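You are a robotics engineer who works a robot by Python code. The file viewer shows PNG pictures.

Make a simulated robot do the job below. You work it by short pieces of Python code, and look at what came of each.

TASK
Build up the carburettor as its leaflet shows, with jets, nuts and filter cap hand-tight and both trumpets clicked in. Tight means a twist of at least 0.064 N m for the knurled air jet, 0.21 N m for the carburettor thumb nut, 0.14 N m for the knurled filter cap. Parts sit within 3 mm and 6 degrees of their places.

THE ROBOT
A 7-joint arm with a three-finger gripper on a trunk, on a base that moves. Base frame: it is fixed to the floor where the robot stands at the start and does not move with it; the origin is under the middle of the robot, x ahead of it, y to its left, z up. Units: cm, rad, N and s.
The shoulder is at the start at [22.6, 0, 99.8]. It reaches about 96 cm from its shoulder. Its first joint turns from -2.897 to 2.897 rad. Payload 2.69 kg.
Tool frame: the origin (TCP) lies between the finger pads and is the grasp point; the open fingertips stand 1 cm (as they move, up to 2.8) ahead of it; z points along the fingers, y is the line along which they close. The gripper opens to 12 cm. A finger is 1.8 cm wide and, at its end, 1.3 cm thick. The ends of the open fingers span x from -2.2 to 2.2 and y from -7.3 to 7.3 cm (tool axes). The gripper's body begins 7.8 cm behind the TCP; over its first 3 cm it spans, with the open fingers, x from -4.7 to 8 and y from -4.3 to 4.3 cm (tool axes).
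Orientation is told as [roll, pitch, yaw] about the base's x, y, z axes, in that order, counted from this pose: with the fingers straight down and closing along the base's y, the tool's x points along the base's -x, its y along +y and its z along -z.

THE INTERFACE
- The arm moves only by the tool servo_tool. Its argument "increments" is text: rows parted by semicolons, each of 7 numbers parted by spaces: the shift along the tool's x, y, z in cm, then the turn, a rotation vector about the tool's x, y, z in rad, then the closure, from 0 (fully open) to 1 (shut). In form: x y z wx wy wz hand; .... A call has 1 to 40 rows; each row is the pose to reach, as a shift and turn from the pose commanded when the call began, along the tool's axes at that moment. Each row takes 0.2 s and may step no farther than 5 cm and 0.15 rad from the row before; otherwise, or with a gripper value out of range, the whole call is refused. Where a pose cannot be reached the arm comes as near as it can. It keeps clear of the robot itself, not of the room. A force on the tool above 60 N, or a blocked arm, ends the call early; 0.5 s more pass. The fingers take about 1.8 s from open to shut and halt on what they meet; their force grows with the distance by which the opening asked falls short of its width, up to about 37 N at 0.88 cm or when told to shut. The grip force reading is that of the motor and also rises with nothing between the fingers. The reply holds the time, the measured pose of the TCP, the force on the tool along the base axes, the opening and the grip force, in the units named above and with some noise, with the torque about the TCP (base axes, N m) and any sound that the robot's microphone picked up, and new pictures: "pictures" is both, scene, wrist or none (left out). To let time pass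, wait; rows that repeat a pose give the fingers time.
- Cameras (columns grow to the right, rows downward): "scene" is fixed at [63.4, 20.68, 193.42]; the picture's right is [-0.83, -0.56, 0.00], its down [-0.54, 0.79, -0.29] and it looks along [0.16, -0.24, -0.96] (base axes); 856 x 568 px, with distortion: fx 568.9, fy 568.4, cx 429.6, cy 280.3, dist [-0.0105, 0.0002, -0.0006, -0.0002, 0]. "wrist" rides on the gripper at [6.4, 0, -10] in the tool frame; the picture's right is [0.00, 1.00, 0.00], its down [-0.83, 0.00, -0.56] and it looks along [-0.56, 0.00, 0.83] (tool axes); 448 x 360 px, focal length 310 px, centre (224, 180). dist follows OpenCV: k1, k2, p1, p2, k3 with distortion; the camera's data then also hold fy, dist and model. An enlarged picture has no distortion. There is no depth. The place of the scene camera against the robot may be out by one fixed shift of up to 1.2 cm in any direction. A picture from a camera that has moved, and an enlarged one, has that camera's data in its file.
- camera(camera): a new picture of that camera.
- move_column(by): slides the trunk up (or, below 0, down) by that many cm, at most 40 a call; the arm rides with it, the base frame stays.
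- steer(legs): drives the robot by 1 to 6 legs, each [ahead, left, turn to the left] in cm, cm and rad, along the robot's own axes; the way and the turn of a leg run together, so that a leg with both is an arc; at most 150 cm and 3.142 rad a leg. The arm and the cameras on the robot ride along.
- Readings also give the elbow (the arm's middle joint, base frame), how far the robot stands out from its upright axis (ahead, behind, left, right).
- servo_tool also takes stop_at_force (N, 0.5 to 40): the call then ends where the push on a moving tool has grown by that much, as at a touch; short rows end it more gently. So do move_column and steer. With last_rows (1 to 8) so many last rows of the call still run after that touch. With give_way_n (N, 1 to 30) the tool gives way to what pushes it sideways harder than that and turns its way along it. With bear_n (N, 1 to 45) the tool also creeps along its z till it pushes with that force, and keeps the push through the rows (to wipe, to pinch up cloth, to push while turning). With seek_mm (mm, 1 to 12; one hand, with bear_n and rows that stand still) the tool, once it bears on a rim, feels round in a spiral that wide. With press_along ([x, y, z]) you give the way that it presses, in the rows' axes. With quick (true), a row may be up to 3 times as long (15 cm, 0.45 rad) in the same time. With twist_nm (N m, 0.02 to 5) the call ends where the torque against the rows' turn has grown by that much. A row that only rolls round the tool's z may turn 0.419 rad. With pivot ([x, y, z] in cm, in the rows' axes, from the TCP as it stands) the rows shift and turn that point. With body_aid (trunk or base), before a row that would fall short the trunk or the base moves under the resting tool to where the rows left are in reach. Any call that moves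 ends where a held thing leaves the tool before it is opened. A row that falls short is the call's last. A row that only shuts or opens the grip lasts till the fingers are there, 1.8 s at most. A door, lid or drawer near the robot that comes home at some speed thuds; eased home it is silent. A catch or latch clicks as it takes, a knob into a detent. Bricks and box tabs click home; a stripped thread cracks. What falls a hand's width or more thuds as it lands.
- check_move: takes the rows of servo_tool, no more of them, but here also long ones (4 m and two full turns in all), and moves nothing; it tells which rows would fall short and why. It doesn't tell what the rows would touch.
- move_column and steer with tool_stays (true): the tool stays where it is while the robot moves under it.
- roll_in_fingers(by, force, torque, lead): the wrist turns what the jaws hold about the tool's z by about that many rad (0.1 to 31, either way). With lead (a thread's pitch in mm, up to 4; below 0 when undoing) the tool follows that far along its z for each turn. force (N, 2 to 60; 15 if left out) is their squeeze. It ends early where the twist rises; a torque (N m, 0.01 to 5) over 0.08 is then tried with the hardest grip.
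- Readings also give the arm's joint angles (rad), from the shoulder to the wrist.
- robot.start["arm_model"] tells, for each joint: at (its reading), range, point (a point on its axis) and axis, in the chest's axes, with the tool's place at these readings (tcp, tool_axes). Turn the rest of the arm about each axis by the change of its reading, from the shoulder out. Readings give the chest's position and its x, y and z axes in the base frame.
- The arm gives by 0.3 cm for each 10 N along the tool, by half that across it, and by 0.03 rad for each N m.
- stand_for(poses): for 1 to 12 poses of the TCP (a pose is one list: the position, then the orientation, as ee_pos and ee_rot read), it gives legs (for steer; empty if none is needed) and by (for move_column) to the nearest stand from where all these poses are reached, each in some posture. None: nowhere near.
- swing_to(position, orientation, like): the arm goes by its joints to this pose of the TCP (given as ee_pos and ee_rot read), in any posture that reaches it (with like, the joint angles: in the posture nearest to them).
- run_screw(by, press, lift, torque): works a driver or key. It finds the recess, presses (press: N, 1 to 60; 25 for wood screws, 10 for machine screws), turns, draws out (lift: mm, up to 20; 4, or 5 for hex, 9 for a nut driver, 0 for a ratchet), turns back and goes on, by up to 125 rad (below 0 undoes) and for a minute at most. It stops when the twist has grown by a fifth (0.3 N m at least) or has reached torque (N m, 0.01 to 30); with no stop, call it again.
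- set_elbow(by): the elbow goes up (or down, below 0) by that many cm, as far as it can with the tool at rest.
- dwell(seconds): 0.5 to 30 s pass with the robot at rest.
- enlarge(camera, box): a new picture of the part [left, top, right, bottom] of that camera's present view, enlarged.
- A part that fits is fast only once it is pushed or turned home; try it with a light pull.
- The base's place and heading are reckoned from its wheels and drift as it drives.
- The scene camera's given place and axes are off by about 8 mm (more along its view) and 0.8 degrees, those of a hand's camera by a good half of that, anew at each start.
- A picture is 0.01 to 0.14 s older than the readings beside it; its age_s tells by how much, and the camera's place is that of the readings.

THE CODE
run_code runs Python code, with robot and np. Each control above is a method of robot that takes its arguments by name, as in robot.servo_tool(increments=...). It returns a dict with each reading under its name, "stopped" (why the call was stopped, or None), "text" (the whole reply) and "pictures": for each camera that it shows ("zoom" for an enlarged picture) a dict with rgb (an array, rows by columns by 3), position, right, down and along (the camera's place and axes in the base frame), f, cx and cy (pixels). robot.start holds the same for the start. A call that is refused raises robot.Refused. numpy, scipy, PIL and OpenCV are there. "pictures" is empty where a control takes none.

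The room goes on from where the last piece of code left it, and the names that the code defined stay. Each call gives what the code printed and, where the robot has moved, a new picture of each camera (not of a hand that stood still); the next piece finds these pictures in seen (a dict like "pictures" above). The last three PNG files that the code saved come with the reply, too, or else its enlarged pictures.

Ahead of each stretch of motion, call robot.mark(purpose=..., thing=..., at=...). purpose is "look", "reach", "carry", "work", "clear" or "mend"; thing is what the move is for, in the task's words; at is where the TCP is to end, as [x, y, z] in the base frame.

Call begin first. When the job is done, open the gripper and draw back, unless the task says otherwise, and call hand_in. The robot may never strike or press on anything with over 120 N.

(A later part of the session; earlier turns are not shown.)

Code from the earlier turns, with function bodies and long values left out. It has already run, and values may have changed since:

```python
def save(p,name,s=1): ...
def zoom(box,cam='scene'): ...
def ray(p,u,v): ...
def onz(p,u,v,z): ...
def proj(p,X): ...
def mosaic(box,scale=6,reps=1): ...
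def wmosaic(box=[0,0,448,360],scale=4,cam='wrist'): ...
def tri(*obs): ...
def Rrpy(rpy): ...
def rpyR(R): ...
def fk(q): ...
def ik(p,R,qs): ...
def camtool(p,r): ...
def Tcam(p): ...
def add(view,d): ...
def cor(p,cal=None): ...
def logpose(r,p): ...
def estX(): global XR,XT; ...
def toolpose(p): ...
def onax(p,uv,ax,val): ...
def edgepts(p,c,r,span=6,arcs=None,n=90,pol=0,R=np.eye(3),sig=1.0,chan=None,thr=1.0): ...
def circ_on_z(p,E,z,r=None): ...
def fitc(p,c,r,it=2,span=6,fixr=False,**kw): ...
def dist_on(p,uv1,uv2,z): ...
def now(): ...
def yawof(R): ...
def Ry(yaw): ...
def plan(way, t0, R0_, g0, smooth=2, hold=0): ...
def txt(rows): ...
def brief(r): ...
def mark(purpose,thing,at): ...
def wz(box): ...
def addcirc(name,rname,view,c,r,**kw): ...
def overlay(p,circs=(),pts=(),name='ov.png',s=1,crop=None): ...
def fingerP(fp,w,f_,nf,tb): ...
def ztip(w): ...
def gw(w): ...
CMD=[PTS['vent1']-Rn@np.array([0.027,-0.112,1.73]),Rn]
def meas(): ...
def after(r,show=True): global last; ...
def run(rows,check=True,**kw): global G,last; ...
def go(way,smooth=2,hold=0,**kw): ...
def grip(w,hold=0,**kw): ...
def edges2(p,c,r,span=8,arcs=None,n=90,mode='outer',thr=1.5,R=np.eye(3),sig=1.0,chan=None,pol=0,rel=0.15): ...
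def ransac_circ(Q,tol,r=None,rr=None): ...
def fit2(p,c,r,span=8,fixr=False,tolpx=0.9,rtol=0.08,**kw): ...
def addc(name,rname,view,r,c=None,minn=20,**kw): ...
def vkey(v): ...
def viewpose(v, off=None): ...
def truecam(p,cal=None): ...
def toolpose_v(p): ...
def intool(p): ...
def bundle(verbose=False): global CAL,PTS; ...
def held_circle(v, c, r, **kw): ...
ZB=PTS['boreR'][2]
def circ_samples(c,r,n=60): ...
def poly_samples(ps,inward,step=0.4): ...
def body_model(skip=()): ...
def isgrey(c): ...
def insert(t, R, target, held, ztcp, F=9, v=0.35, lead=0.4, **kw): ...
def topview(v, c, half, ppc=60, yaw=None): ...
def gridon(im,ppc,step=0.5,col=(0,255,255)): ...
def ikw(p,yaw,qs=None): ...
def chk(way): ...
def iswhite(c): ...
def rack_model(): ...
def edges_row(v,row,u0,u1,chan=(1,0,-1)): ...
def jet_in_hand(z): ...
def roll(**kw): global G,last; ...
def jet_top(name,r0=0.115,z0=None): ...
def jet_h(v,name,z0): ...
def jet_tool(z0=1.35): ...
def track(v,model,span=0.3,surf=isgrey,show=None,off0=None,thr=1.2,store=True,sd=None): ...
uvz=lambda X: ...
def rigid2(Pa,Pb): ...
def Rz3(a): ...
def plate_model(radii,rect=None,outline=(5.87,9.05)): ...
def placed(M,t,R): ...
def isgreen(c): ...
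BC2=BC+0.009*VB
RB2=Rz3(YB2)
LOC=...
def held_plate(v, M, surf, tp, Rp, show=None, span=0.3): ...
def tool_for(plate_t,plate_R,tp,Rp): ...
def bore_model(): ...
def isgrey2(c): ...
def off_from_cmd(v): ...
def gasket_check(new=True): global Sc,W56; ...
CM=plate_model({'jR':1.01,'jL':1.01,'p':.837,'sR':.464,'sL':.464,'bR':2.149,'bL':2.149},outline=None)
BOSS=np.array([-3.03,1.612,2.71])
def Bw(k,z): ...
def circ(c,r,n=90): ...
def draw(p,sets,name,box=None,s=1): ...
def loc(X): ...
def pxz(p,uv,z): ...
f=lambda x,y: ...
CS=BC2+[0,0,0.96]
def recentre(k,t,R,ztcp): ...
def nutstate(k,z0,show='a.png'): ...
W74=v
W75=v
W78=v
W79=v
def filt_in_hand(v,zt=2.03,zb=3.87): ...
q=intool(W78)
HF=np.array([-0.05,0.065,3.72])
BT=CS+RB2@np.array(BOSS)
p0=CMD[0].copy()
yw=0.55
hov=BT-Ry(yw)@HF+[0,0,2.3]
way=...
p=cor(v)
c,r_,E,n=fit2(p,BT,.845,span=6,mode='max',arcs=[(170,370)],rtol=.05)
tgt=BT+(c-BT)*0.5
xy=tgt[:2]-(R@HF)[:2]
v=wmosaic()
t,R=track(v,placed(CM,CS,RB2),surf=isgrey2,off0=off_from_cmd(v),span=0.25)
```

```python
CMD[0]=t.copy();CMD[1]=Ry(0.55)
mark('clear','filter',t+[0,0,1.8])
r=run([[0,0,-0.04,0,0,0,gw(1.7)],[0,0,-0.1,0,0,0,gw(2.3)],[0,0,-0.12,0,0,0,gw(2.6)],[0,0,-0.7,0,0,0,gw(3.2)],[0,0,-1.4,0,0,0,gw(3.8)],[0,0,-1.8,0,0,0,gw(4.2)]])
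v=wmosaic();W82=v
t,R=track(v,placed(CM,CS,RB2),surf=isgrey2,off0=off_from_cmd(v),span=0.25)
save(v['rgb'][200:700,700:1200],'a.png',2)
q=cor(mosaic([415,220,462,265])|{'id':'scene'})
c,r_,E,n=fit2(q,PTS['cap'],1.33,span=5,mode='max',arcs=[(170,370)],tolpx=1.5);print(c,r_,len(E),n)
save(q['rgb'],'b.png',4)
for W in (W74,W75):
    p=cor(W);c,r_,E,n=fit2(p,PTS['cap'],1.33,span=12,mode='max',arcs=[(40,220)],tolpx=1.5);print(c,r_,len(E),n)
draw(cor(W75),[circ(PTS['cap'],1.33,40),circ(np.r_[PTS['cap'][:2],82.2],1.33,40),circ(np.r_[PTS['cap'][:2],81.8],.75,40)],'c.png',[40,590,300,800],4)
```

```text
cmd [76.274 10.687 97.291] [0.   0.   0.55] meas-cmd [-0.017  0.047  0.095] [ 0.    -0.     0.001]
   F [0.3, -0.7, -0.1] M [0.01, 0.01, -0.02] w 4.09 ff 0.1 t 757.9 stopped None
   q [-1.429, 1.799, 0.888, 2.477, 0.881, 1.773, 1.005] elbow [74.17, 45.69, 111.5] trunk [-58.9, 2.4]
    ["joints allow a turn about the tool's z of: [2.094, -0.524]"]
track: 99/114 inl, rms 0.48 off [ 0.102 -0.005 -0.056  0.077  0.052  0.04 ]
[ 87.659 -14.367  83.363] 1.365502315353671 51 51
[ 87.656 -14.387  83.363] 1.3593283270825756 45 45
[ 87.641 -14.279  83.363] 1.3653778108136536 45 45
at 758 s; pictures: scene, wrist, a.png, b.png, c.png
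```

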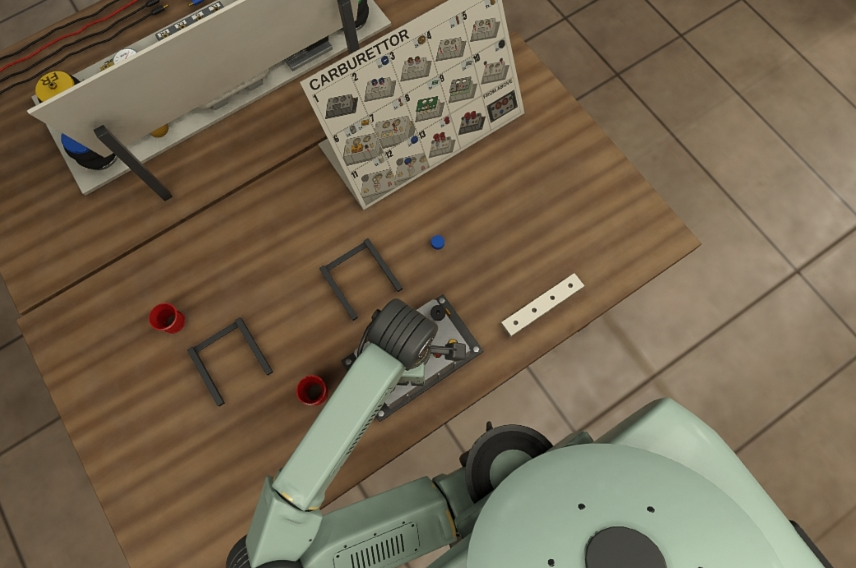

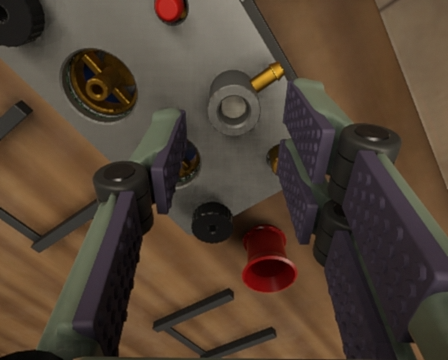

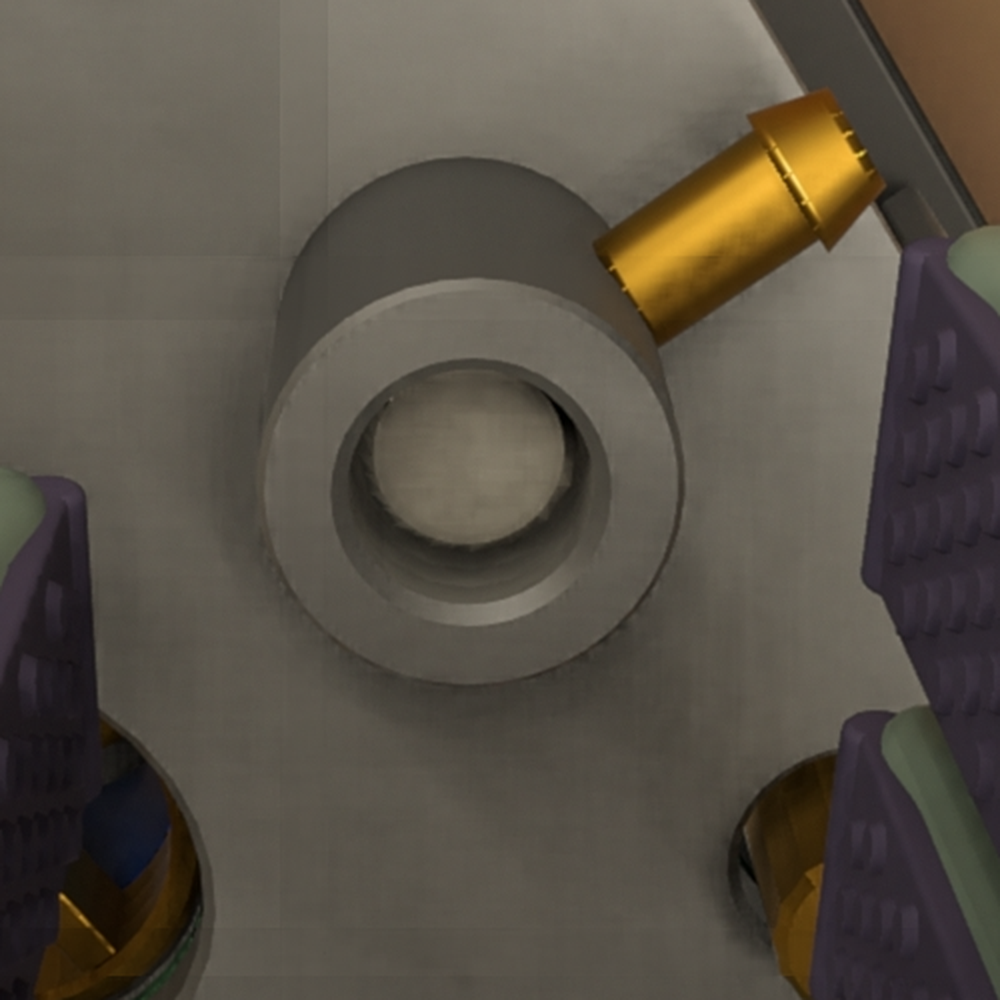

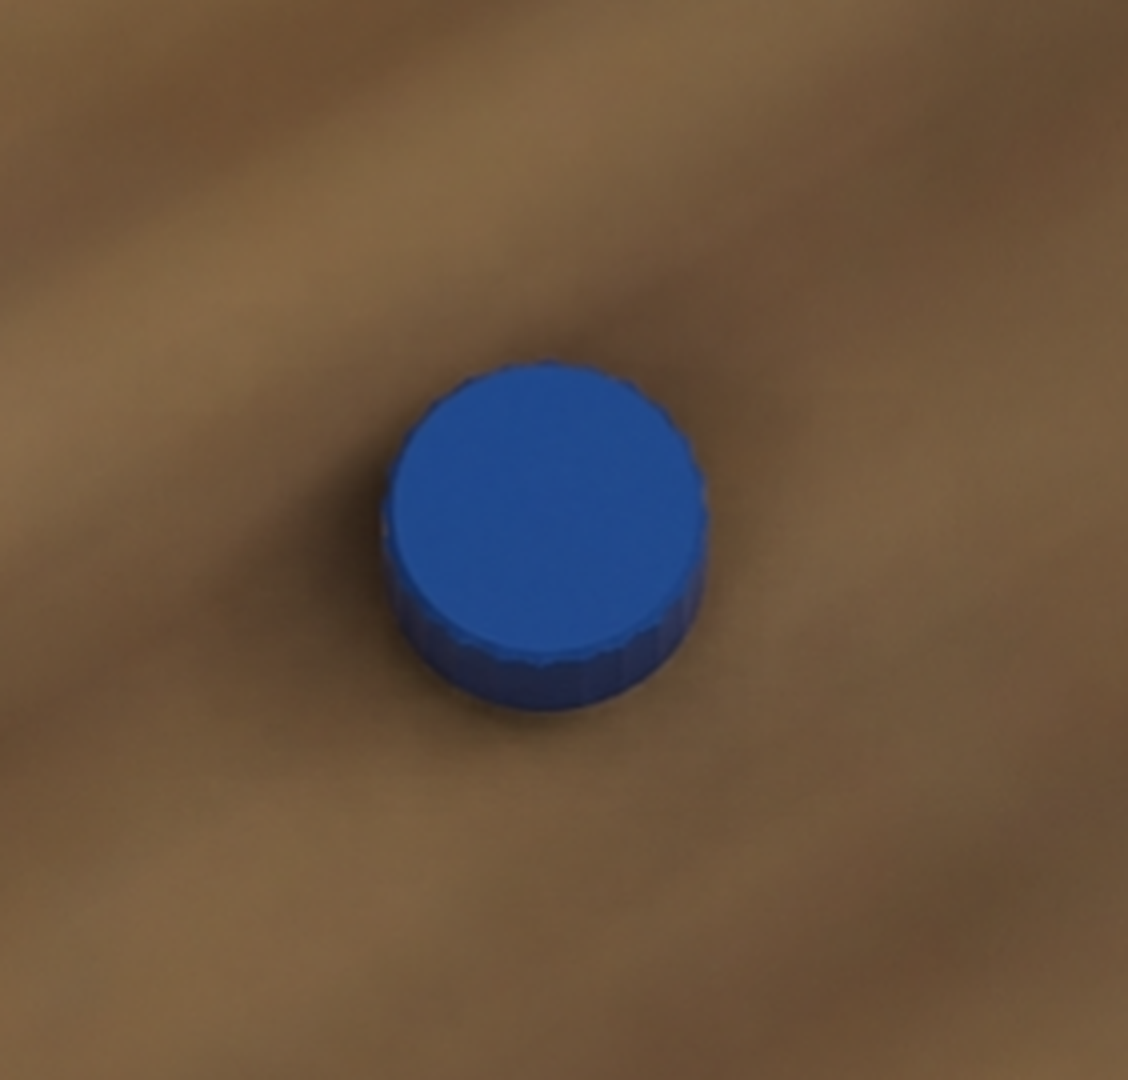

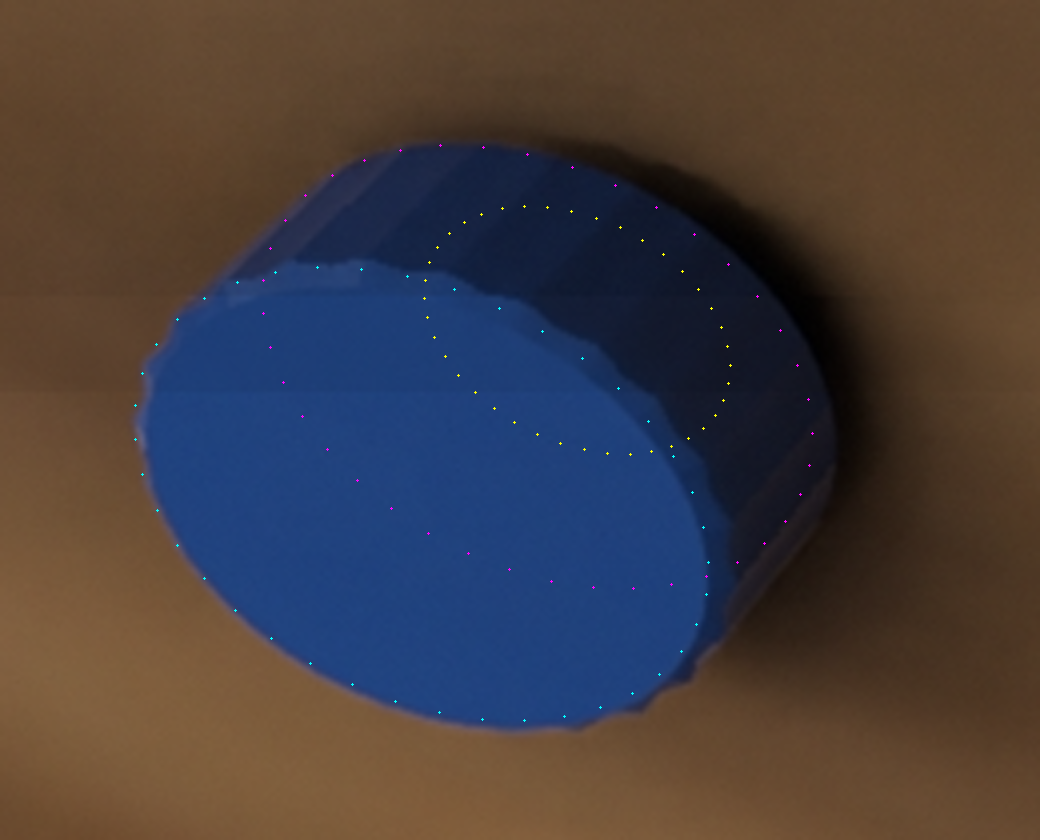

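```python
p=cor(W82);uv=(700+469/2,200+449/2)
o,d=ray(p,*uv);s=((BT-o)[:2]@d[:2])/(d[:2]@d[:2]);print('filter top rel rim',o+s*d-BT)
CMD[0]=t.copy()
p0=t.copy();cap=np.array([87.65,-14.36,83.38]);hov=cap+[0,0,5.0]
mark('reach','filter cap',cap+[0,0,1.8])
yw=0.45
way=[(p0+(hov-p0)*[.6,.6,0]+[0,0,-0.5],0.5,gw(4.4),3.5),(hov+(p0-hov)*[.06,.06,0]+[0,0,3.0],yw,gw(4.4),3.5),(hov,yw,gw(4.4),1.6)]
r=go(way,smooth=2,hold=1)
v=wmosaic([140,40,330,220]);W83=v;save(v['rgb'],'a.png',1.5)
p=cor(v);t,R=toolpose_v(v)
c,r_,E,n=fit2(p,cap,1.29,span=18,mode='max',arcs=[(20,160)],tolpx=1.5,rtol=.12);print(c,r_,len(E),n,R.T@(c-t),t,t-CMD[0])
```

```text
filter top rel rim [-0.017  0.023 -0.76 ]
cmd [ 87.65 -14.36  88.38] [0.   0.   0.45] meas-cmd [ 0.052 -0.015  0.074] [-0.002  0.002  0.006]
   F [-0.1, -0.5, -0.9] M [-0.02, 0.0, 0.01] w 4.26 ff 0.0 t 761.1 stopped None
   q [-0.621, 1.838, 1.473, 1.92, 1.285, 1.566, 0.99] elbow [89.15, 21.54, 110.94] trunk [-58.9, 2.4]
    ["joints allow a turn about the tool's z of: [1.92, -4.014]"]
[ 87.711 -14.167  83.38 ] 1.3540594247473354 33 35 [-0.049  0.179  5.038] [ 87.755 -14.33   88.419] [0.105 0.03  0.039]
at 761 s; pictures: scene, wrist, a.png
```

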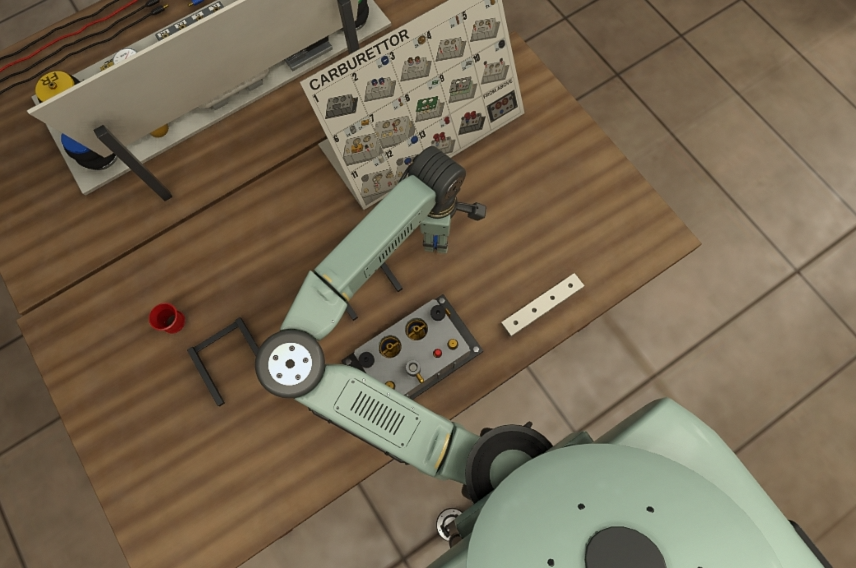

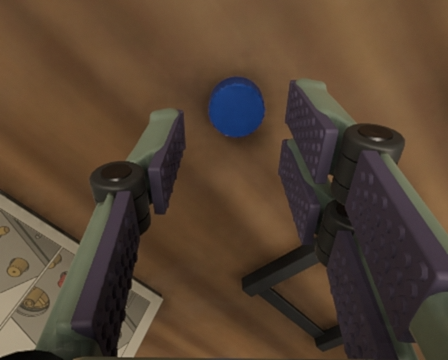

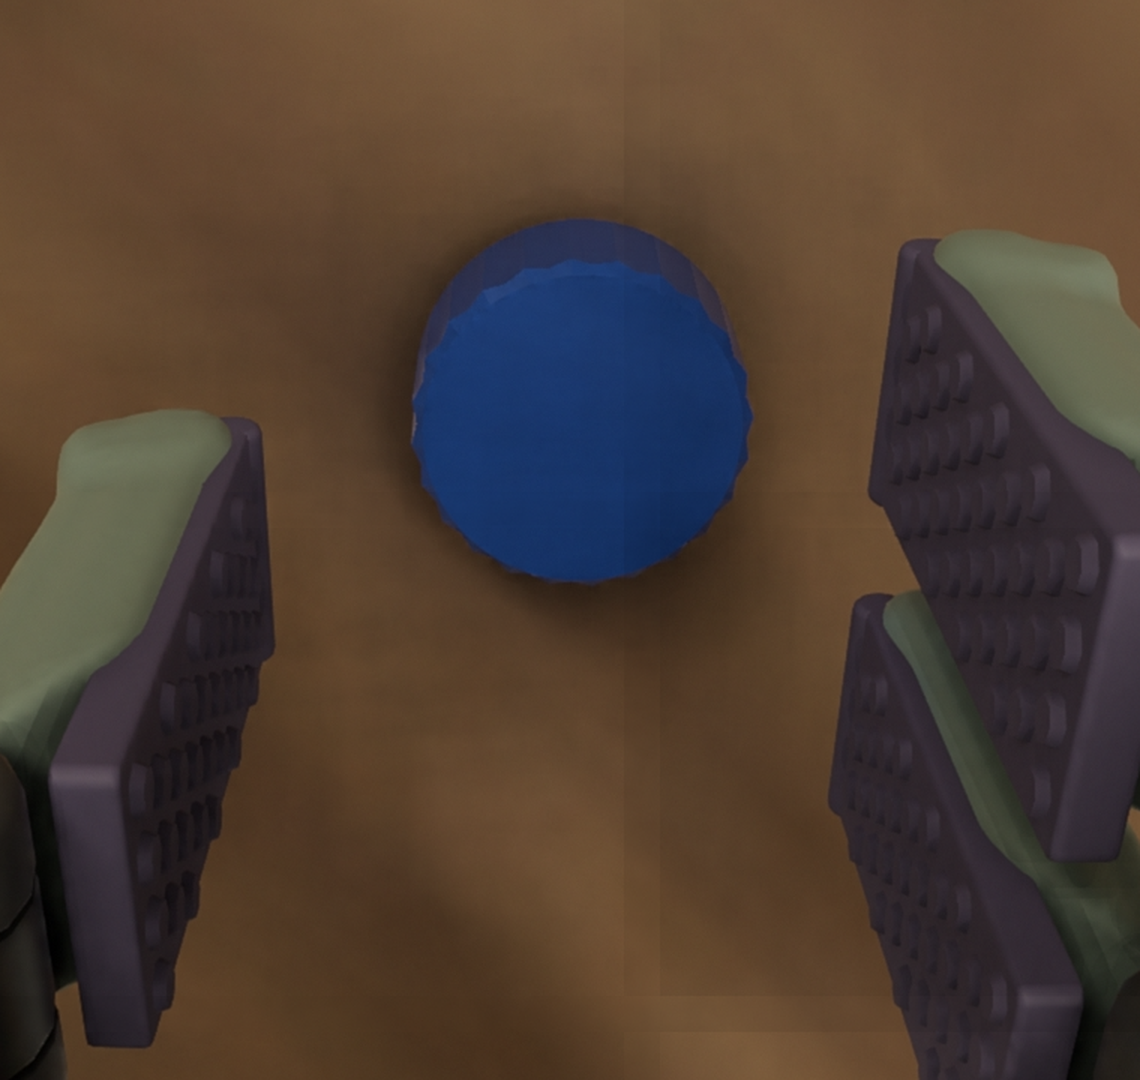

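```python
dx,dy,dz=-0.05,0.11,5.04-1.85
mark('reach','filter cap',CMD[0]+CMD[1]@[dx,dy,dz])
g=gw(4.4)
r=run([[dx*.6,dy*.6,1.0,0,0,0,g],[dx,dy,2.0,0,0,0,g],[dx,dy,2.8,0,0,0,gw(4.1)],[dx,dy,dz,0,0,0,gw(3.8)],[dx,dy,dz,0,0,0,gw(3.2)],[dx,dy,dz,0,0,0,gw(2.25)],[dx,dy,dz,0,0,0,gw(2.25)]])
v=wmosaic([150,70,320,220]);W84=v
q=intool(v)
c1,r1,E,n=fit2(q,np.array([0,.06,1.85]),1.35,span=12,mode='max',arcs=[(45,135)],tolpx=1.5,rtol=.05,fixr=True);print('top far',c1,len(E),n)
c2,r2,E,n=fit2(q,np.array([0,.06,3.05]),1.37,span=12,mode='max',arcs=[(215,325)],tolpx=1.5,rtol=.05);print('bot near',c2,r2,len(E),n)
draw(q,[circ(np.array([0,.06,1.85]),1.3,60),circ(np.array([0,.06,1.95]),1.4,60),circ(np.array([0,.06,3.05]),1.38,60)],'a.png',[170,60,520,430],3)
```

```text
cmd [ 87.647 -14.239  85.19 ] [0.   0.   0.45] meas-cmd [ 0.012 -0.046  0.057] [-0.001 -0.     0.004]
   F [-0.8, -0.5, 1.3] M [0.0, 0.01, 0.01] w 2.75 ff 17.5 t 763.3 stopped None
   q [-0.621, 1.803, 1.527, 1.946, 1.339, 1.525, 0.977] elbow [89.37, 21.88, 109.36] trunk [-58.9, 2.4]
    ['mean force: [0.16, 0.08, -0.01]', "joints allow a turn about the tool's z of: [1.92, -4.014]"]
top far [-0.069  0.041  1.85 ] 19 21
bot near [-0.075  0.027  3.05 ] 1.4222130625799703 26 26
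at 763 s; pictures: scene, wrist, a.png
```

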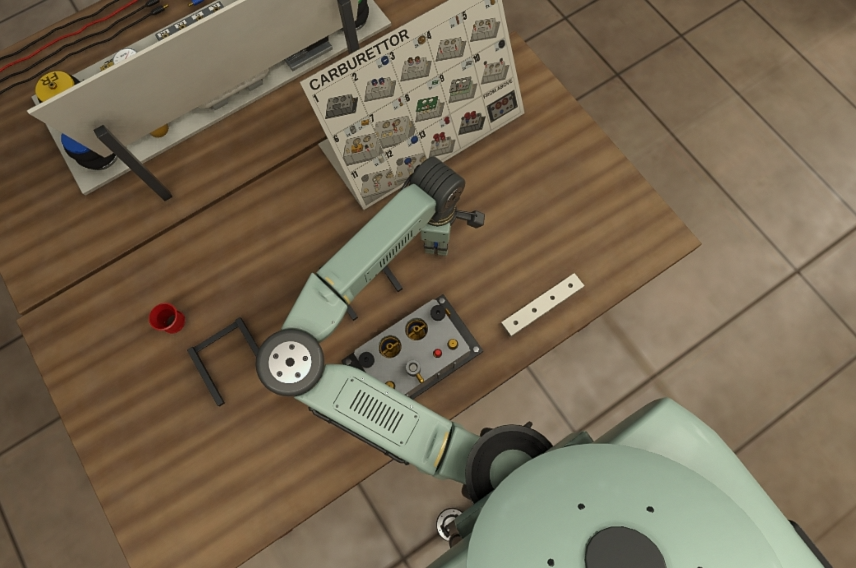

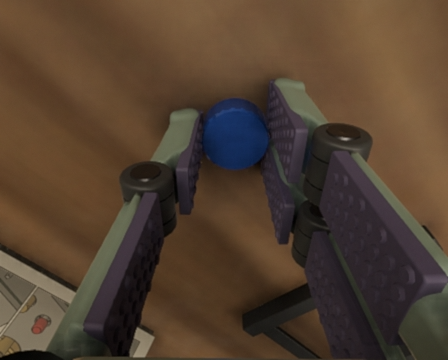

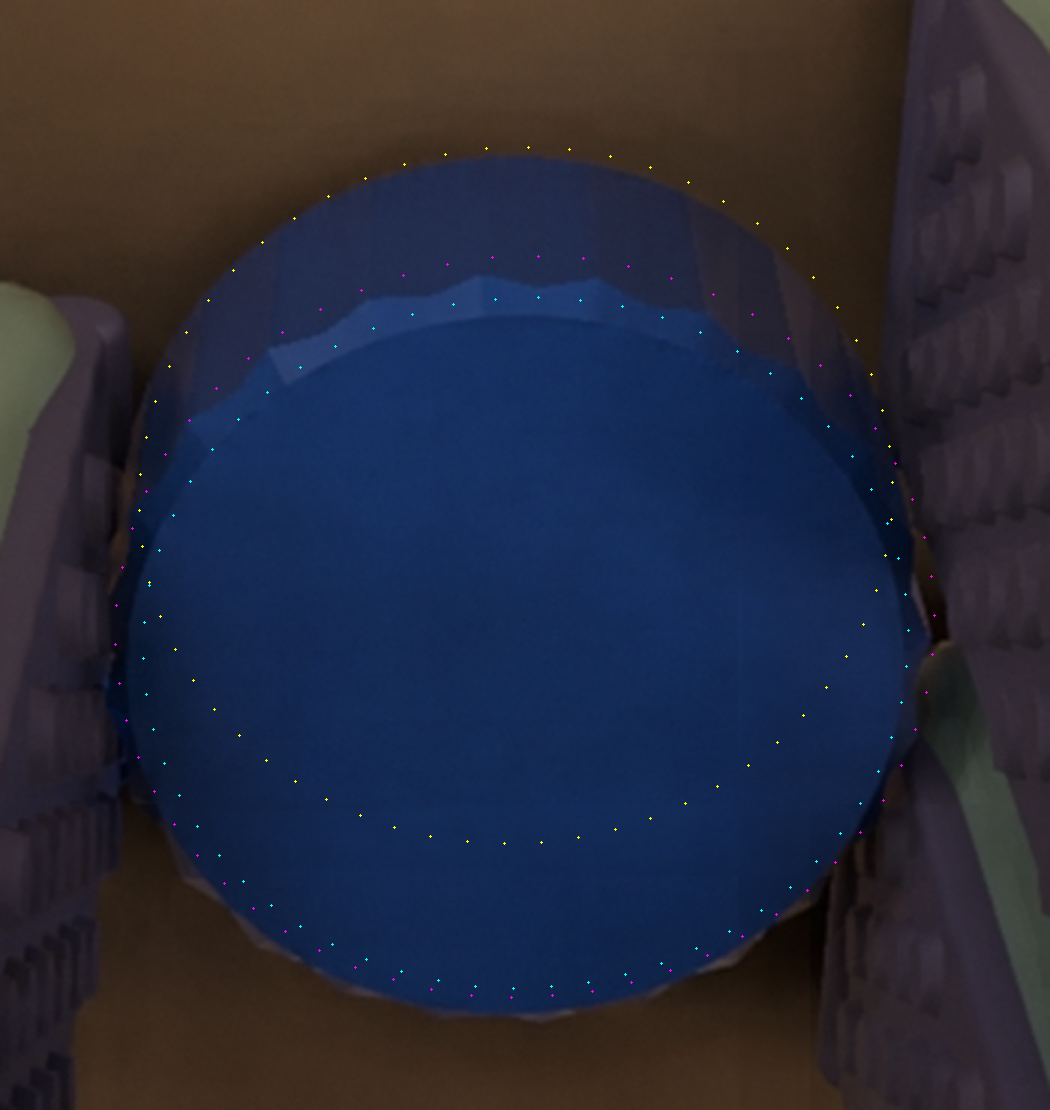

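```python
HC=np.array([-0.01,0.028,3.3])
BT2=BT+np.array([-0.003,0.018,0])
p0=CMD[0].copy()
yw=0.55
hov=BT2-Ry(yw)@HC+[0,0,1.6]
mark('carry','filter cap',hov-[0,0,1.8])
way=[(p0+[0,0,3.0],0.45,None,1.5),(p0+(hov-p0)*[.25,.25,.85],0.48,None,3.5),(p0+(hov-p0)*[.7,.7,1.05],yw,None,3.5),(hov,yw,None,2)]
r=go(way,smooth=2,hold=1)
v=wmosaic();W85=v
t,R=track(v,placed(CM,CS,RB2),surf=isgrey2,off0=off_from_cmd(v),span=0.3,show='a.png')
print(t,t-CMD[0],R.T@(BT2-t))
```

```text
cmd [76.258 10.744 97.39 ] [0.   0.   0.55] meas-cmd [-0.075 -0.04   0.002] [-0.001  0.002  0.006]
   F [0.2, 0.0, -0.6] M [-0.05, 0.03, -0.04] w 2.75 ff 17.4 t 766.8 stopped None
   q [-1.431, 1.799, 0.887, 2.477, 0.878, 1.772, 1.002] elbow [73.83, 45.39, 111.27] trunk [-58.9, 2.4]
    ["joints allow a turn about the tool's z of: [2.094, -0.524]"]
track: 86/101 inl, rms 0.48 off [-0.014  0.003 -0.073  0.016  0.015  0.238]
[76.251 10.752 97.361] [-0.007  0.009 -0.029] [-0.023  0.019  4.871]
at 767 s; pictures: scene, wrist, a.png
```

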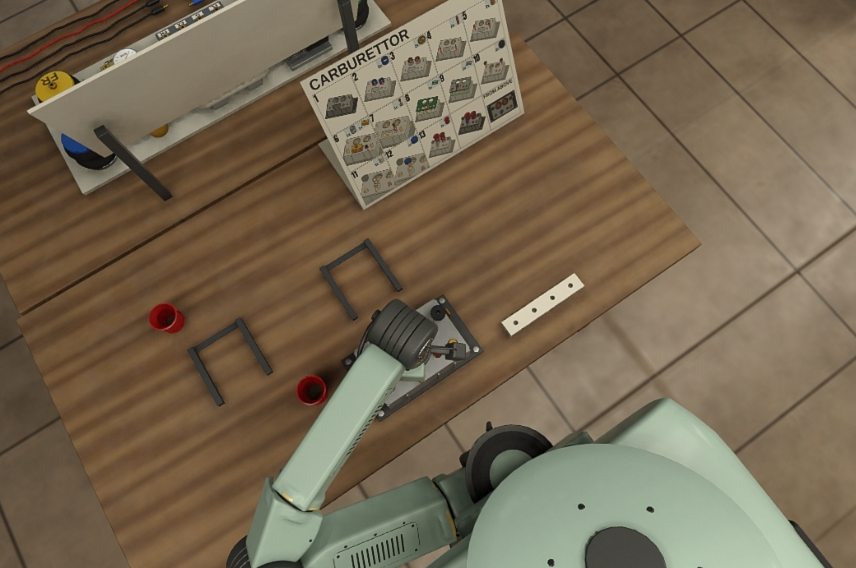

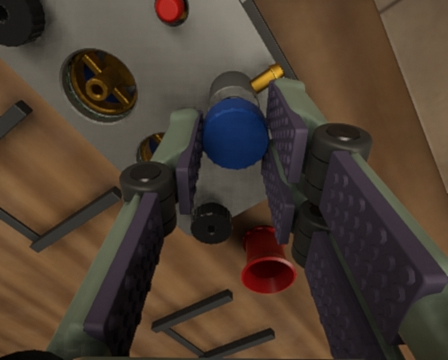

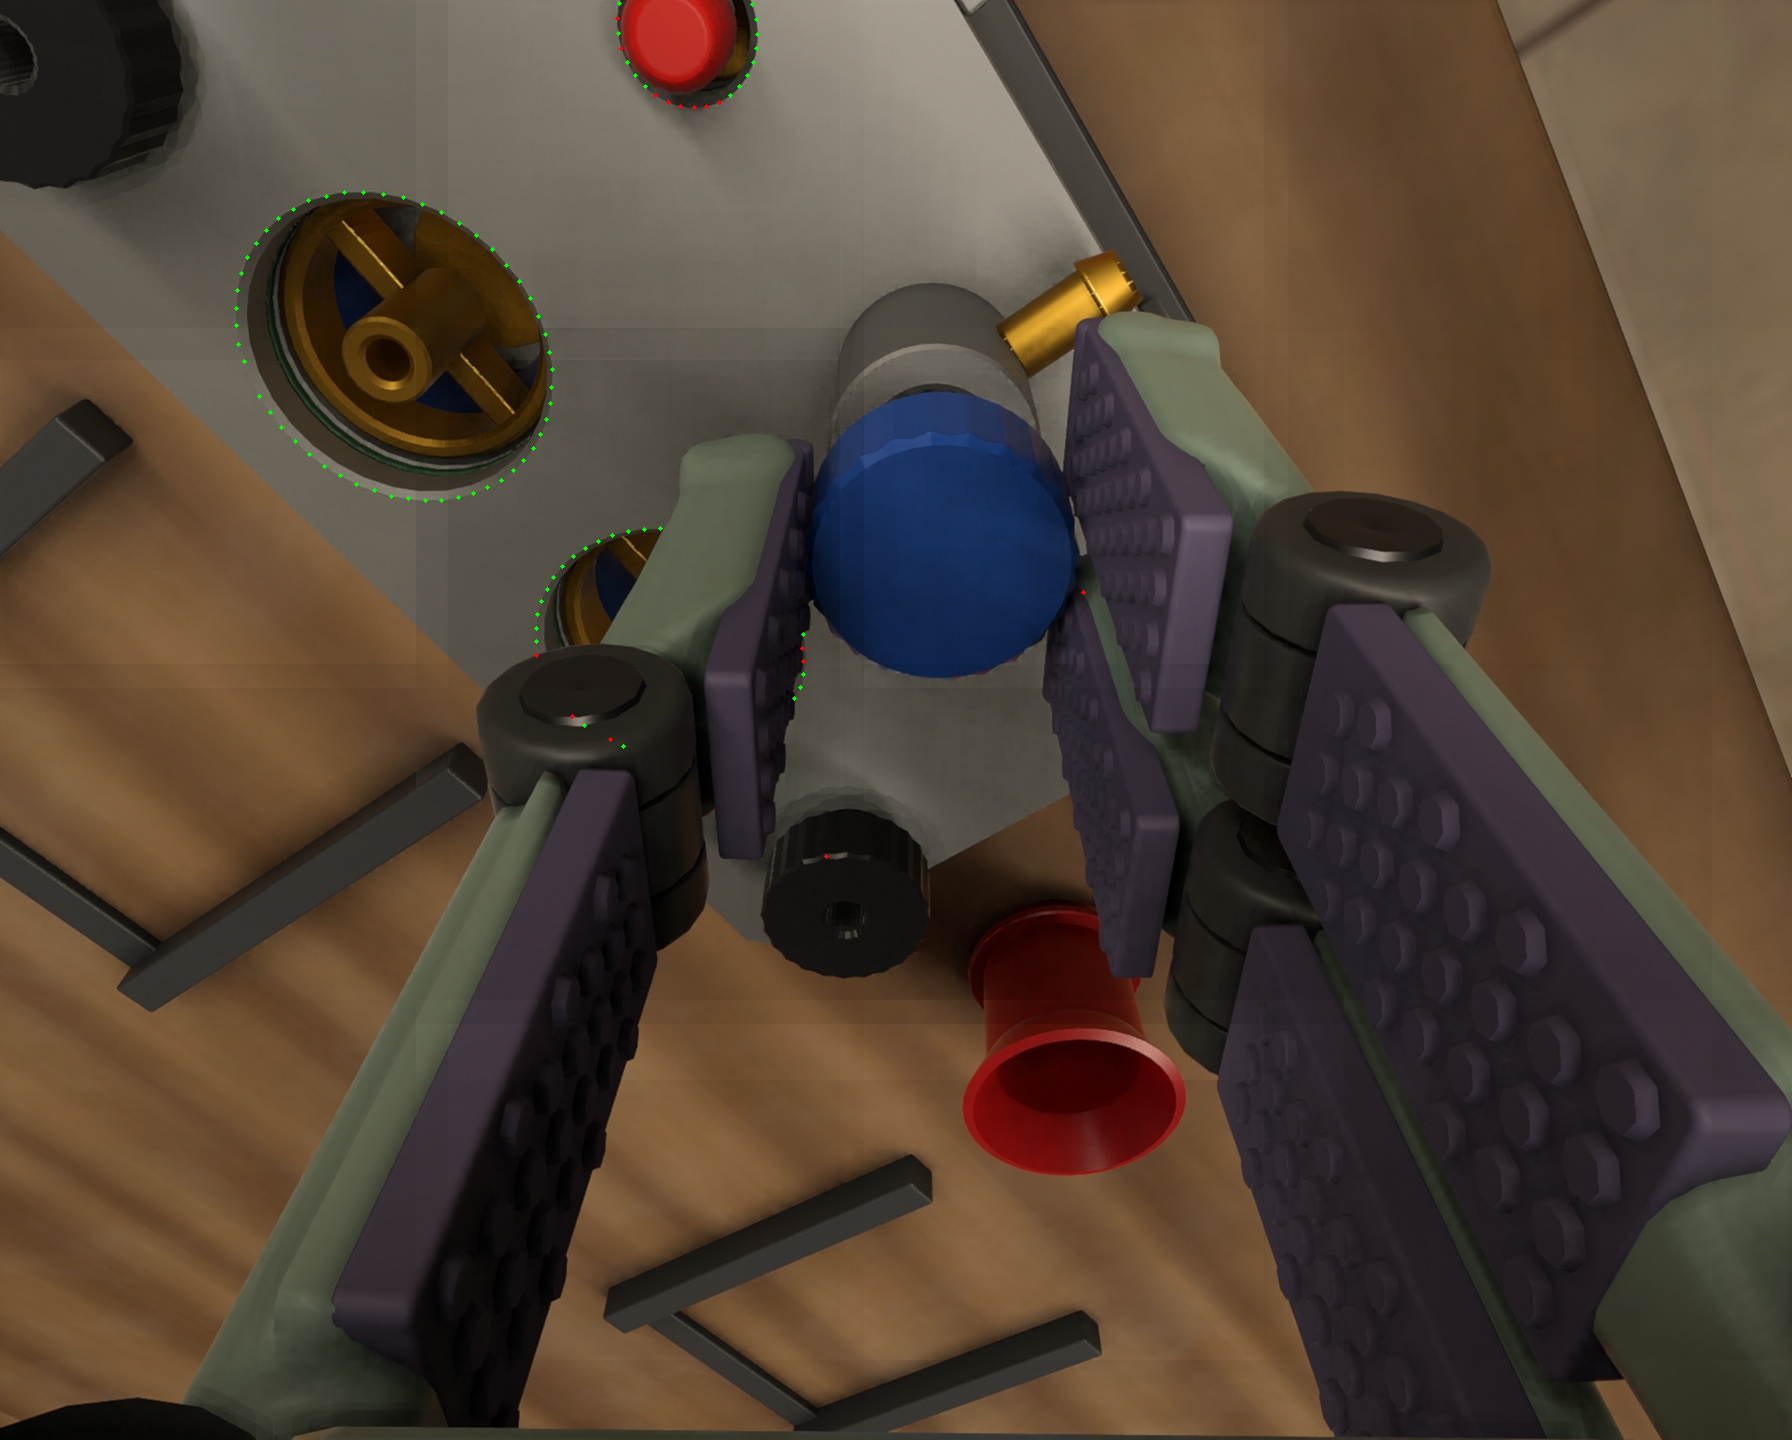

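```python
CMD[0]=t.copy()
xy=BT2[:2]-(R@HC)[:2]
mark('carry','filter cap',np.r_[xy,95.6])
r=go([(np.r_[xy,96.2],None,None,0.4),(np.r_[xy,95.1],None,None,0.14)],smooth=1,stop_at_force=7)
v=wmosaic();W86=v
CMD[1]=Ry(yw)
t,R=track(v,placed(CM,CS,RB2),surf=isgrey2,off0=np.r_[np.r_[xy,r['ee_pos'][2]-0.05]-toolpose(v)[0],0,0,0],span=0.25)
print(t,'stub bottom rel boss top',t+R@HC-BT2)
q=intool(v)
c1,r1,E,n=fit2(q,np.array([0,.03,1.72]),1.3,span=6,mode='max',arcs=[(45,135)],tolpx=1.5,rtol=.05,fixr=True);print('top far',c1,len(E),n)
print(fit2(intool(W85),np.array([0,.03,1.72]),1.3,span=6,mode='max',arcs=[(45,135)],tolpx=1.5,rtol=.05,fixr=True)[0])
save(v['rgb'][250:750,700:1200],'a.png',2)
```

```text
cmd [76.22  10.755 95.832] [-0.     0.002  0.556] meas-cmd [0. 0. 0.] [0. 0. 0.]
   F [-0.8, 0.0, -0.5] M [-0.03, 0.0, 0.0] w 2.75 ff 17.6 t 769.2 stopped stopped in row 10: the force on the tool changed by as much as was asked; the commanded pose now lies on the row's line, as far along as the tool got
   q [-1.438, 1.785, 0.927, 2.508, 0.915, 1.747, 1.0] elbow [73.85, 45.88, 110.89] trunk [-58.9, 2.4]
    ["joints allow a turn about the tool's z of: [2.094, -0.698]", "stopped in row 10: the force on the tool changed by as much as was asked; the commanded pose now lies on the row's line, as far along as the tool got"]
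track: 82/99 inl, rms 0.36 off [-0.03  -0.085 -0.072 -0.052  0.012 -0.062]
[76.24  10.734 95.792] stub bottom rel boss top [-0.024 -0.015  0.002]
top far [-0.016  0.031  1.72 ] 21 21
[-0.032  0.033  1.72 ]
at 769 s; pictures: scene, wrist, a.png
```

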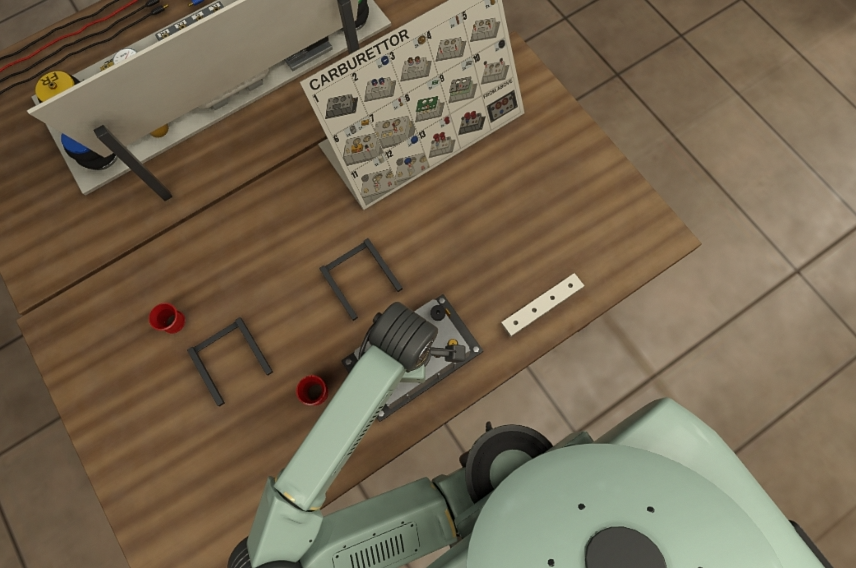

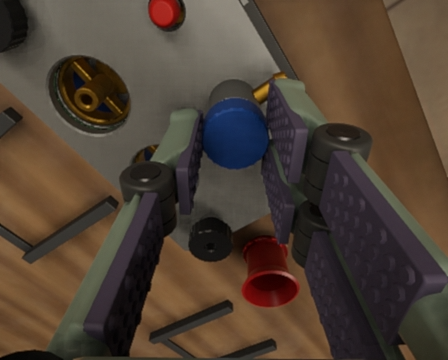

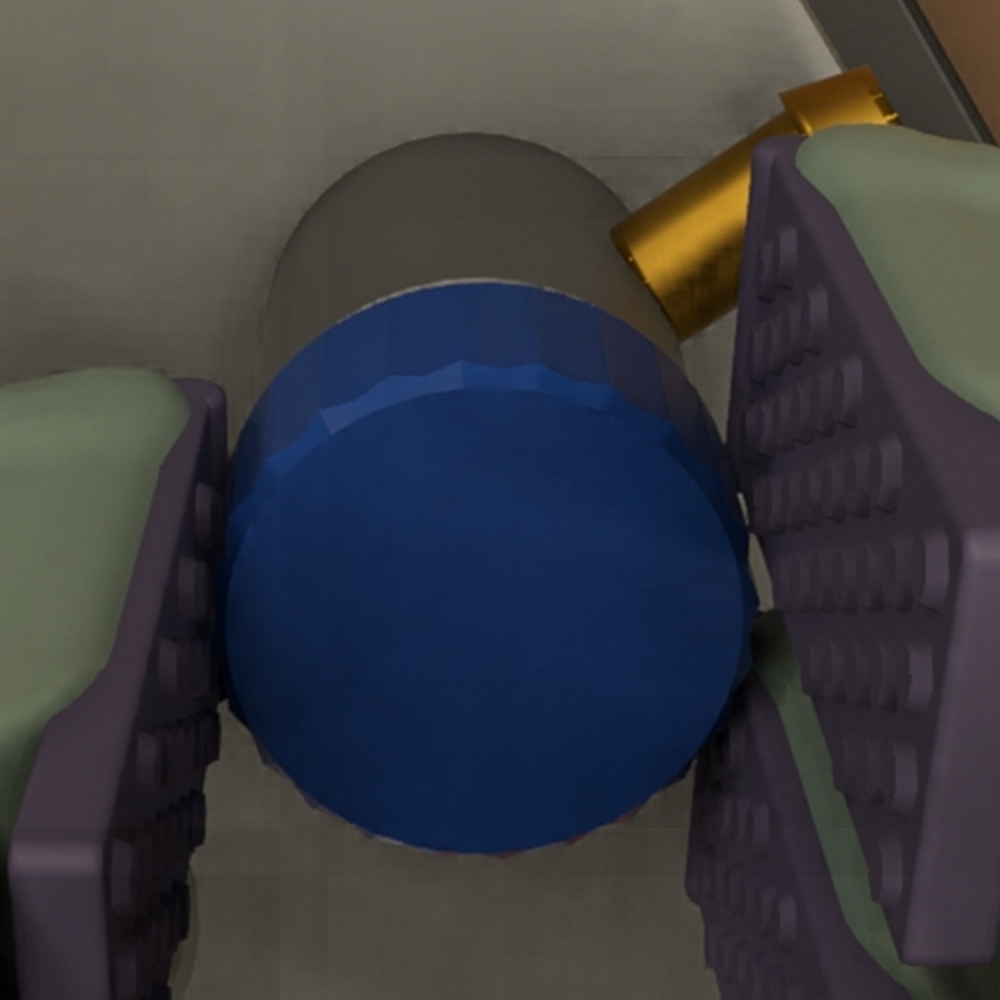

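```python
LOC['boss']=RB2.T@(BT2-BC2)*[1,1,0]
mark('work','filter cap',t-[0,0,0.3])
r=roll(by=31,force=15,torque=0.195,lead=1.0)
def capstate(z0,show='a.png'):
    v=wmosaic();k='boss'
    t,R=track(v,placed(CM,CS,RB2),surf=isgrey2,span=0.3,show=None)
    p=cor(v)
    c,r_,E,n=fit2(p,Bw(k,z0),1.3,span=14,mode='max',arcs=[(45,135)],tolpx=1.5,fixr=True)
    o=p['position'];dirn=c-o;a=Bw(k,0)
    s=((a-o)[:2]@dirn[:2])/(dirn[:2]@dirn[:2]);X=o+s*dirn
    print('cap top',loc(X)-LOC[k],r_,len(E),n,'tool',loc(t)-LOC[k],rpyR(R))
    save(v['rgb'],show,0.8)
    return v,t,R,X[2]-ZB
W87,t,R,zc=capstate(5.05)
print('before',95.792-1.72-ZB)
```

```text
cmd [76.153 10.604 95.525] [ 0.     0.    -1.206] meas-cmd [0. 0. 0.] [0.013 0.002 0.   ]
   F [-0.1, -0.2, -0.1] M [0.01, 0.03, 0.01] w 4.06 ff 0.1 t 831.5 stopped None
   q [-1.223, 1.529, 0.845, 2.524, 0.976, 2.012, 2.55] elbow [80.5, 41.96, 102.11] trunk [-58.7, 2.6]
    ['mean force: [-0.06, 0.02, -0.05]', 'fingers rolled: 11.17', 'strokes: 8']
track: 64/94 inl, rms 0.41 off [-0.014  0.15  -0.114  0.055  0.043 -0.205]
cap top [-0.029 -0.035  5.126] 1.3 17 21 tool [-0.09  -0.076  6.607] [ 0.014  0.003 -1.205]
before 5.254911472208363
at 832 s; pictures: scene, wrist, a.png
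```

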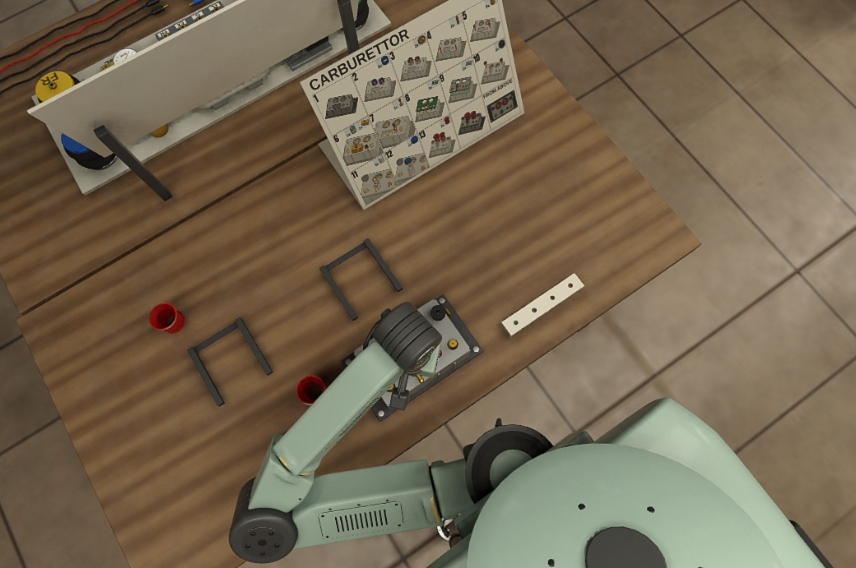

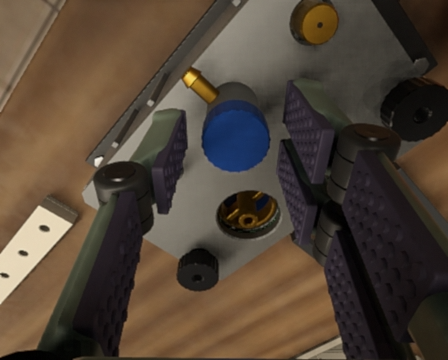

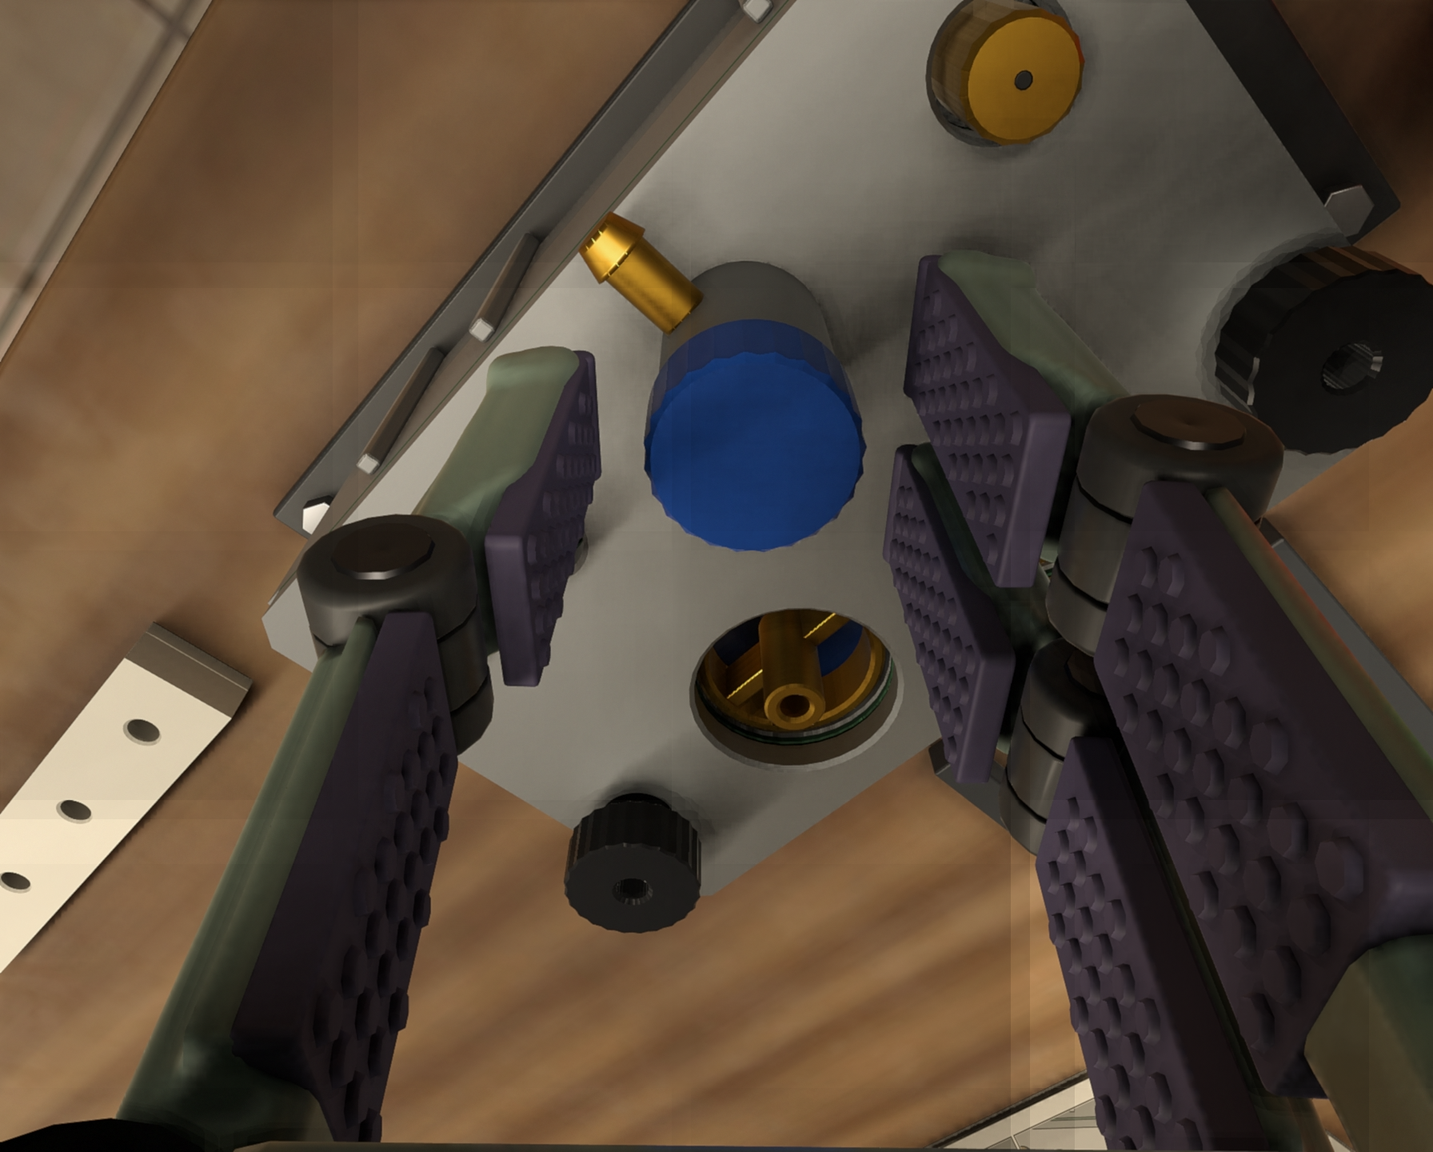

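```python
r=roll(by=31,force=15,torque=0.195,lead=1.0)
W88,t,R,zc=capstate(4.98)
```

```text
cmd [76.112 10.679 95.212] [ 0.     0.    -0.596] meas-cmd [0. 0. 0.] [ 0.006 -0.007  0.   ]
   F [0.3, 0.1, 0.1] M [-0.01, 0.03, 0.0] w 4.06 ff 0.1 t 899.0 stopped the twist at the wrist rose to the torque asked for
   q [-1.288, 1.587, 0.883, 2.531, 0.979, 1.934, 1.997] elbow [78.77, 43.67, 104.21] trunk [-59.1, 2.2]
    ['mean force: [-0.08, 0.04, 0.08]', 'fingers rolled: 7.697', 'strokes: 9', 'stopped: the twist at the wrist rose to the torque asked for']
track: 114/128 inl, rms 0.51 off [ 0.028  0.023 -0.063 -0.013  0.333  0.438]
cap top [-0.002 -0.017  4.976] 1.3 21 21 tool [-0.046 -0.05   6.328] [ 0.006 -0.007 -0.597]
at 899 s; pictures: scene, wrist, a.png
```

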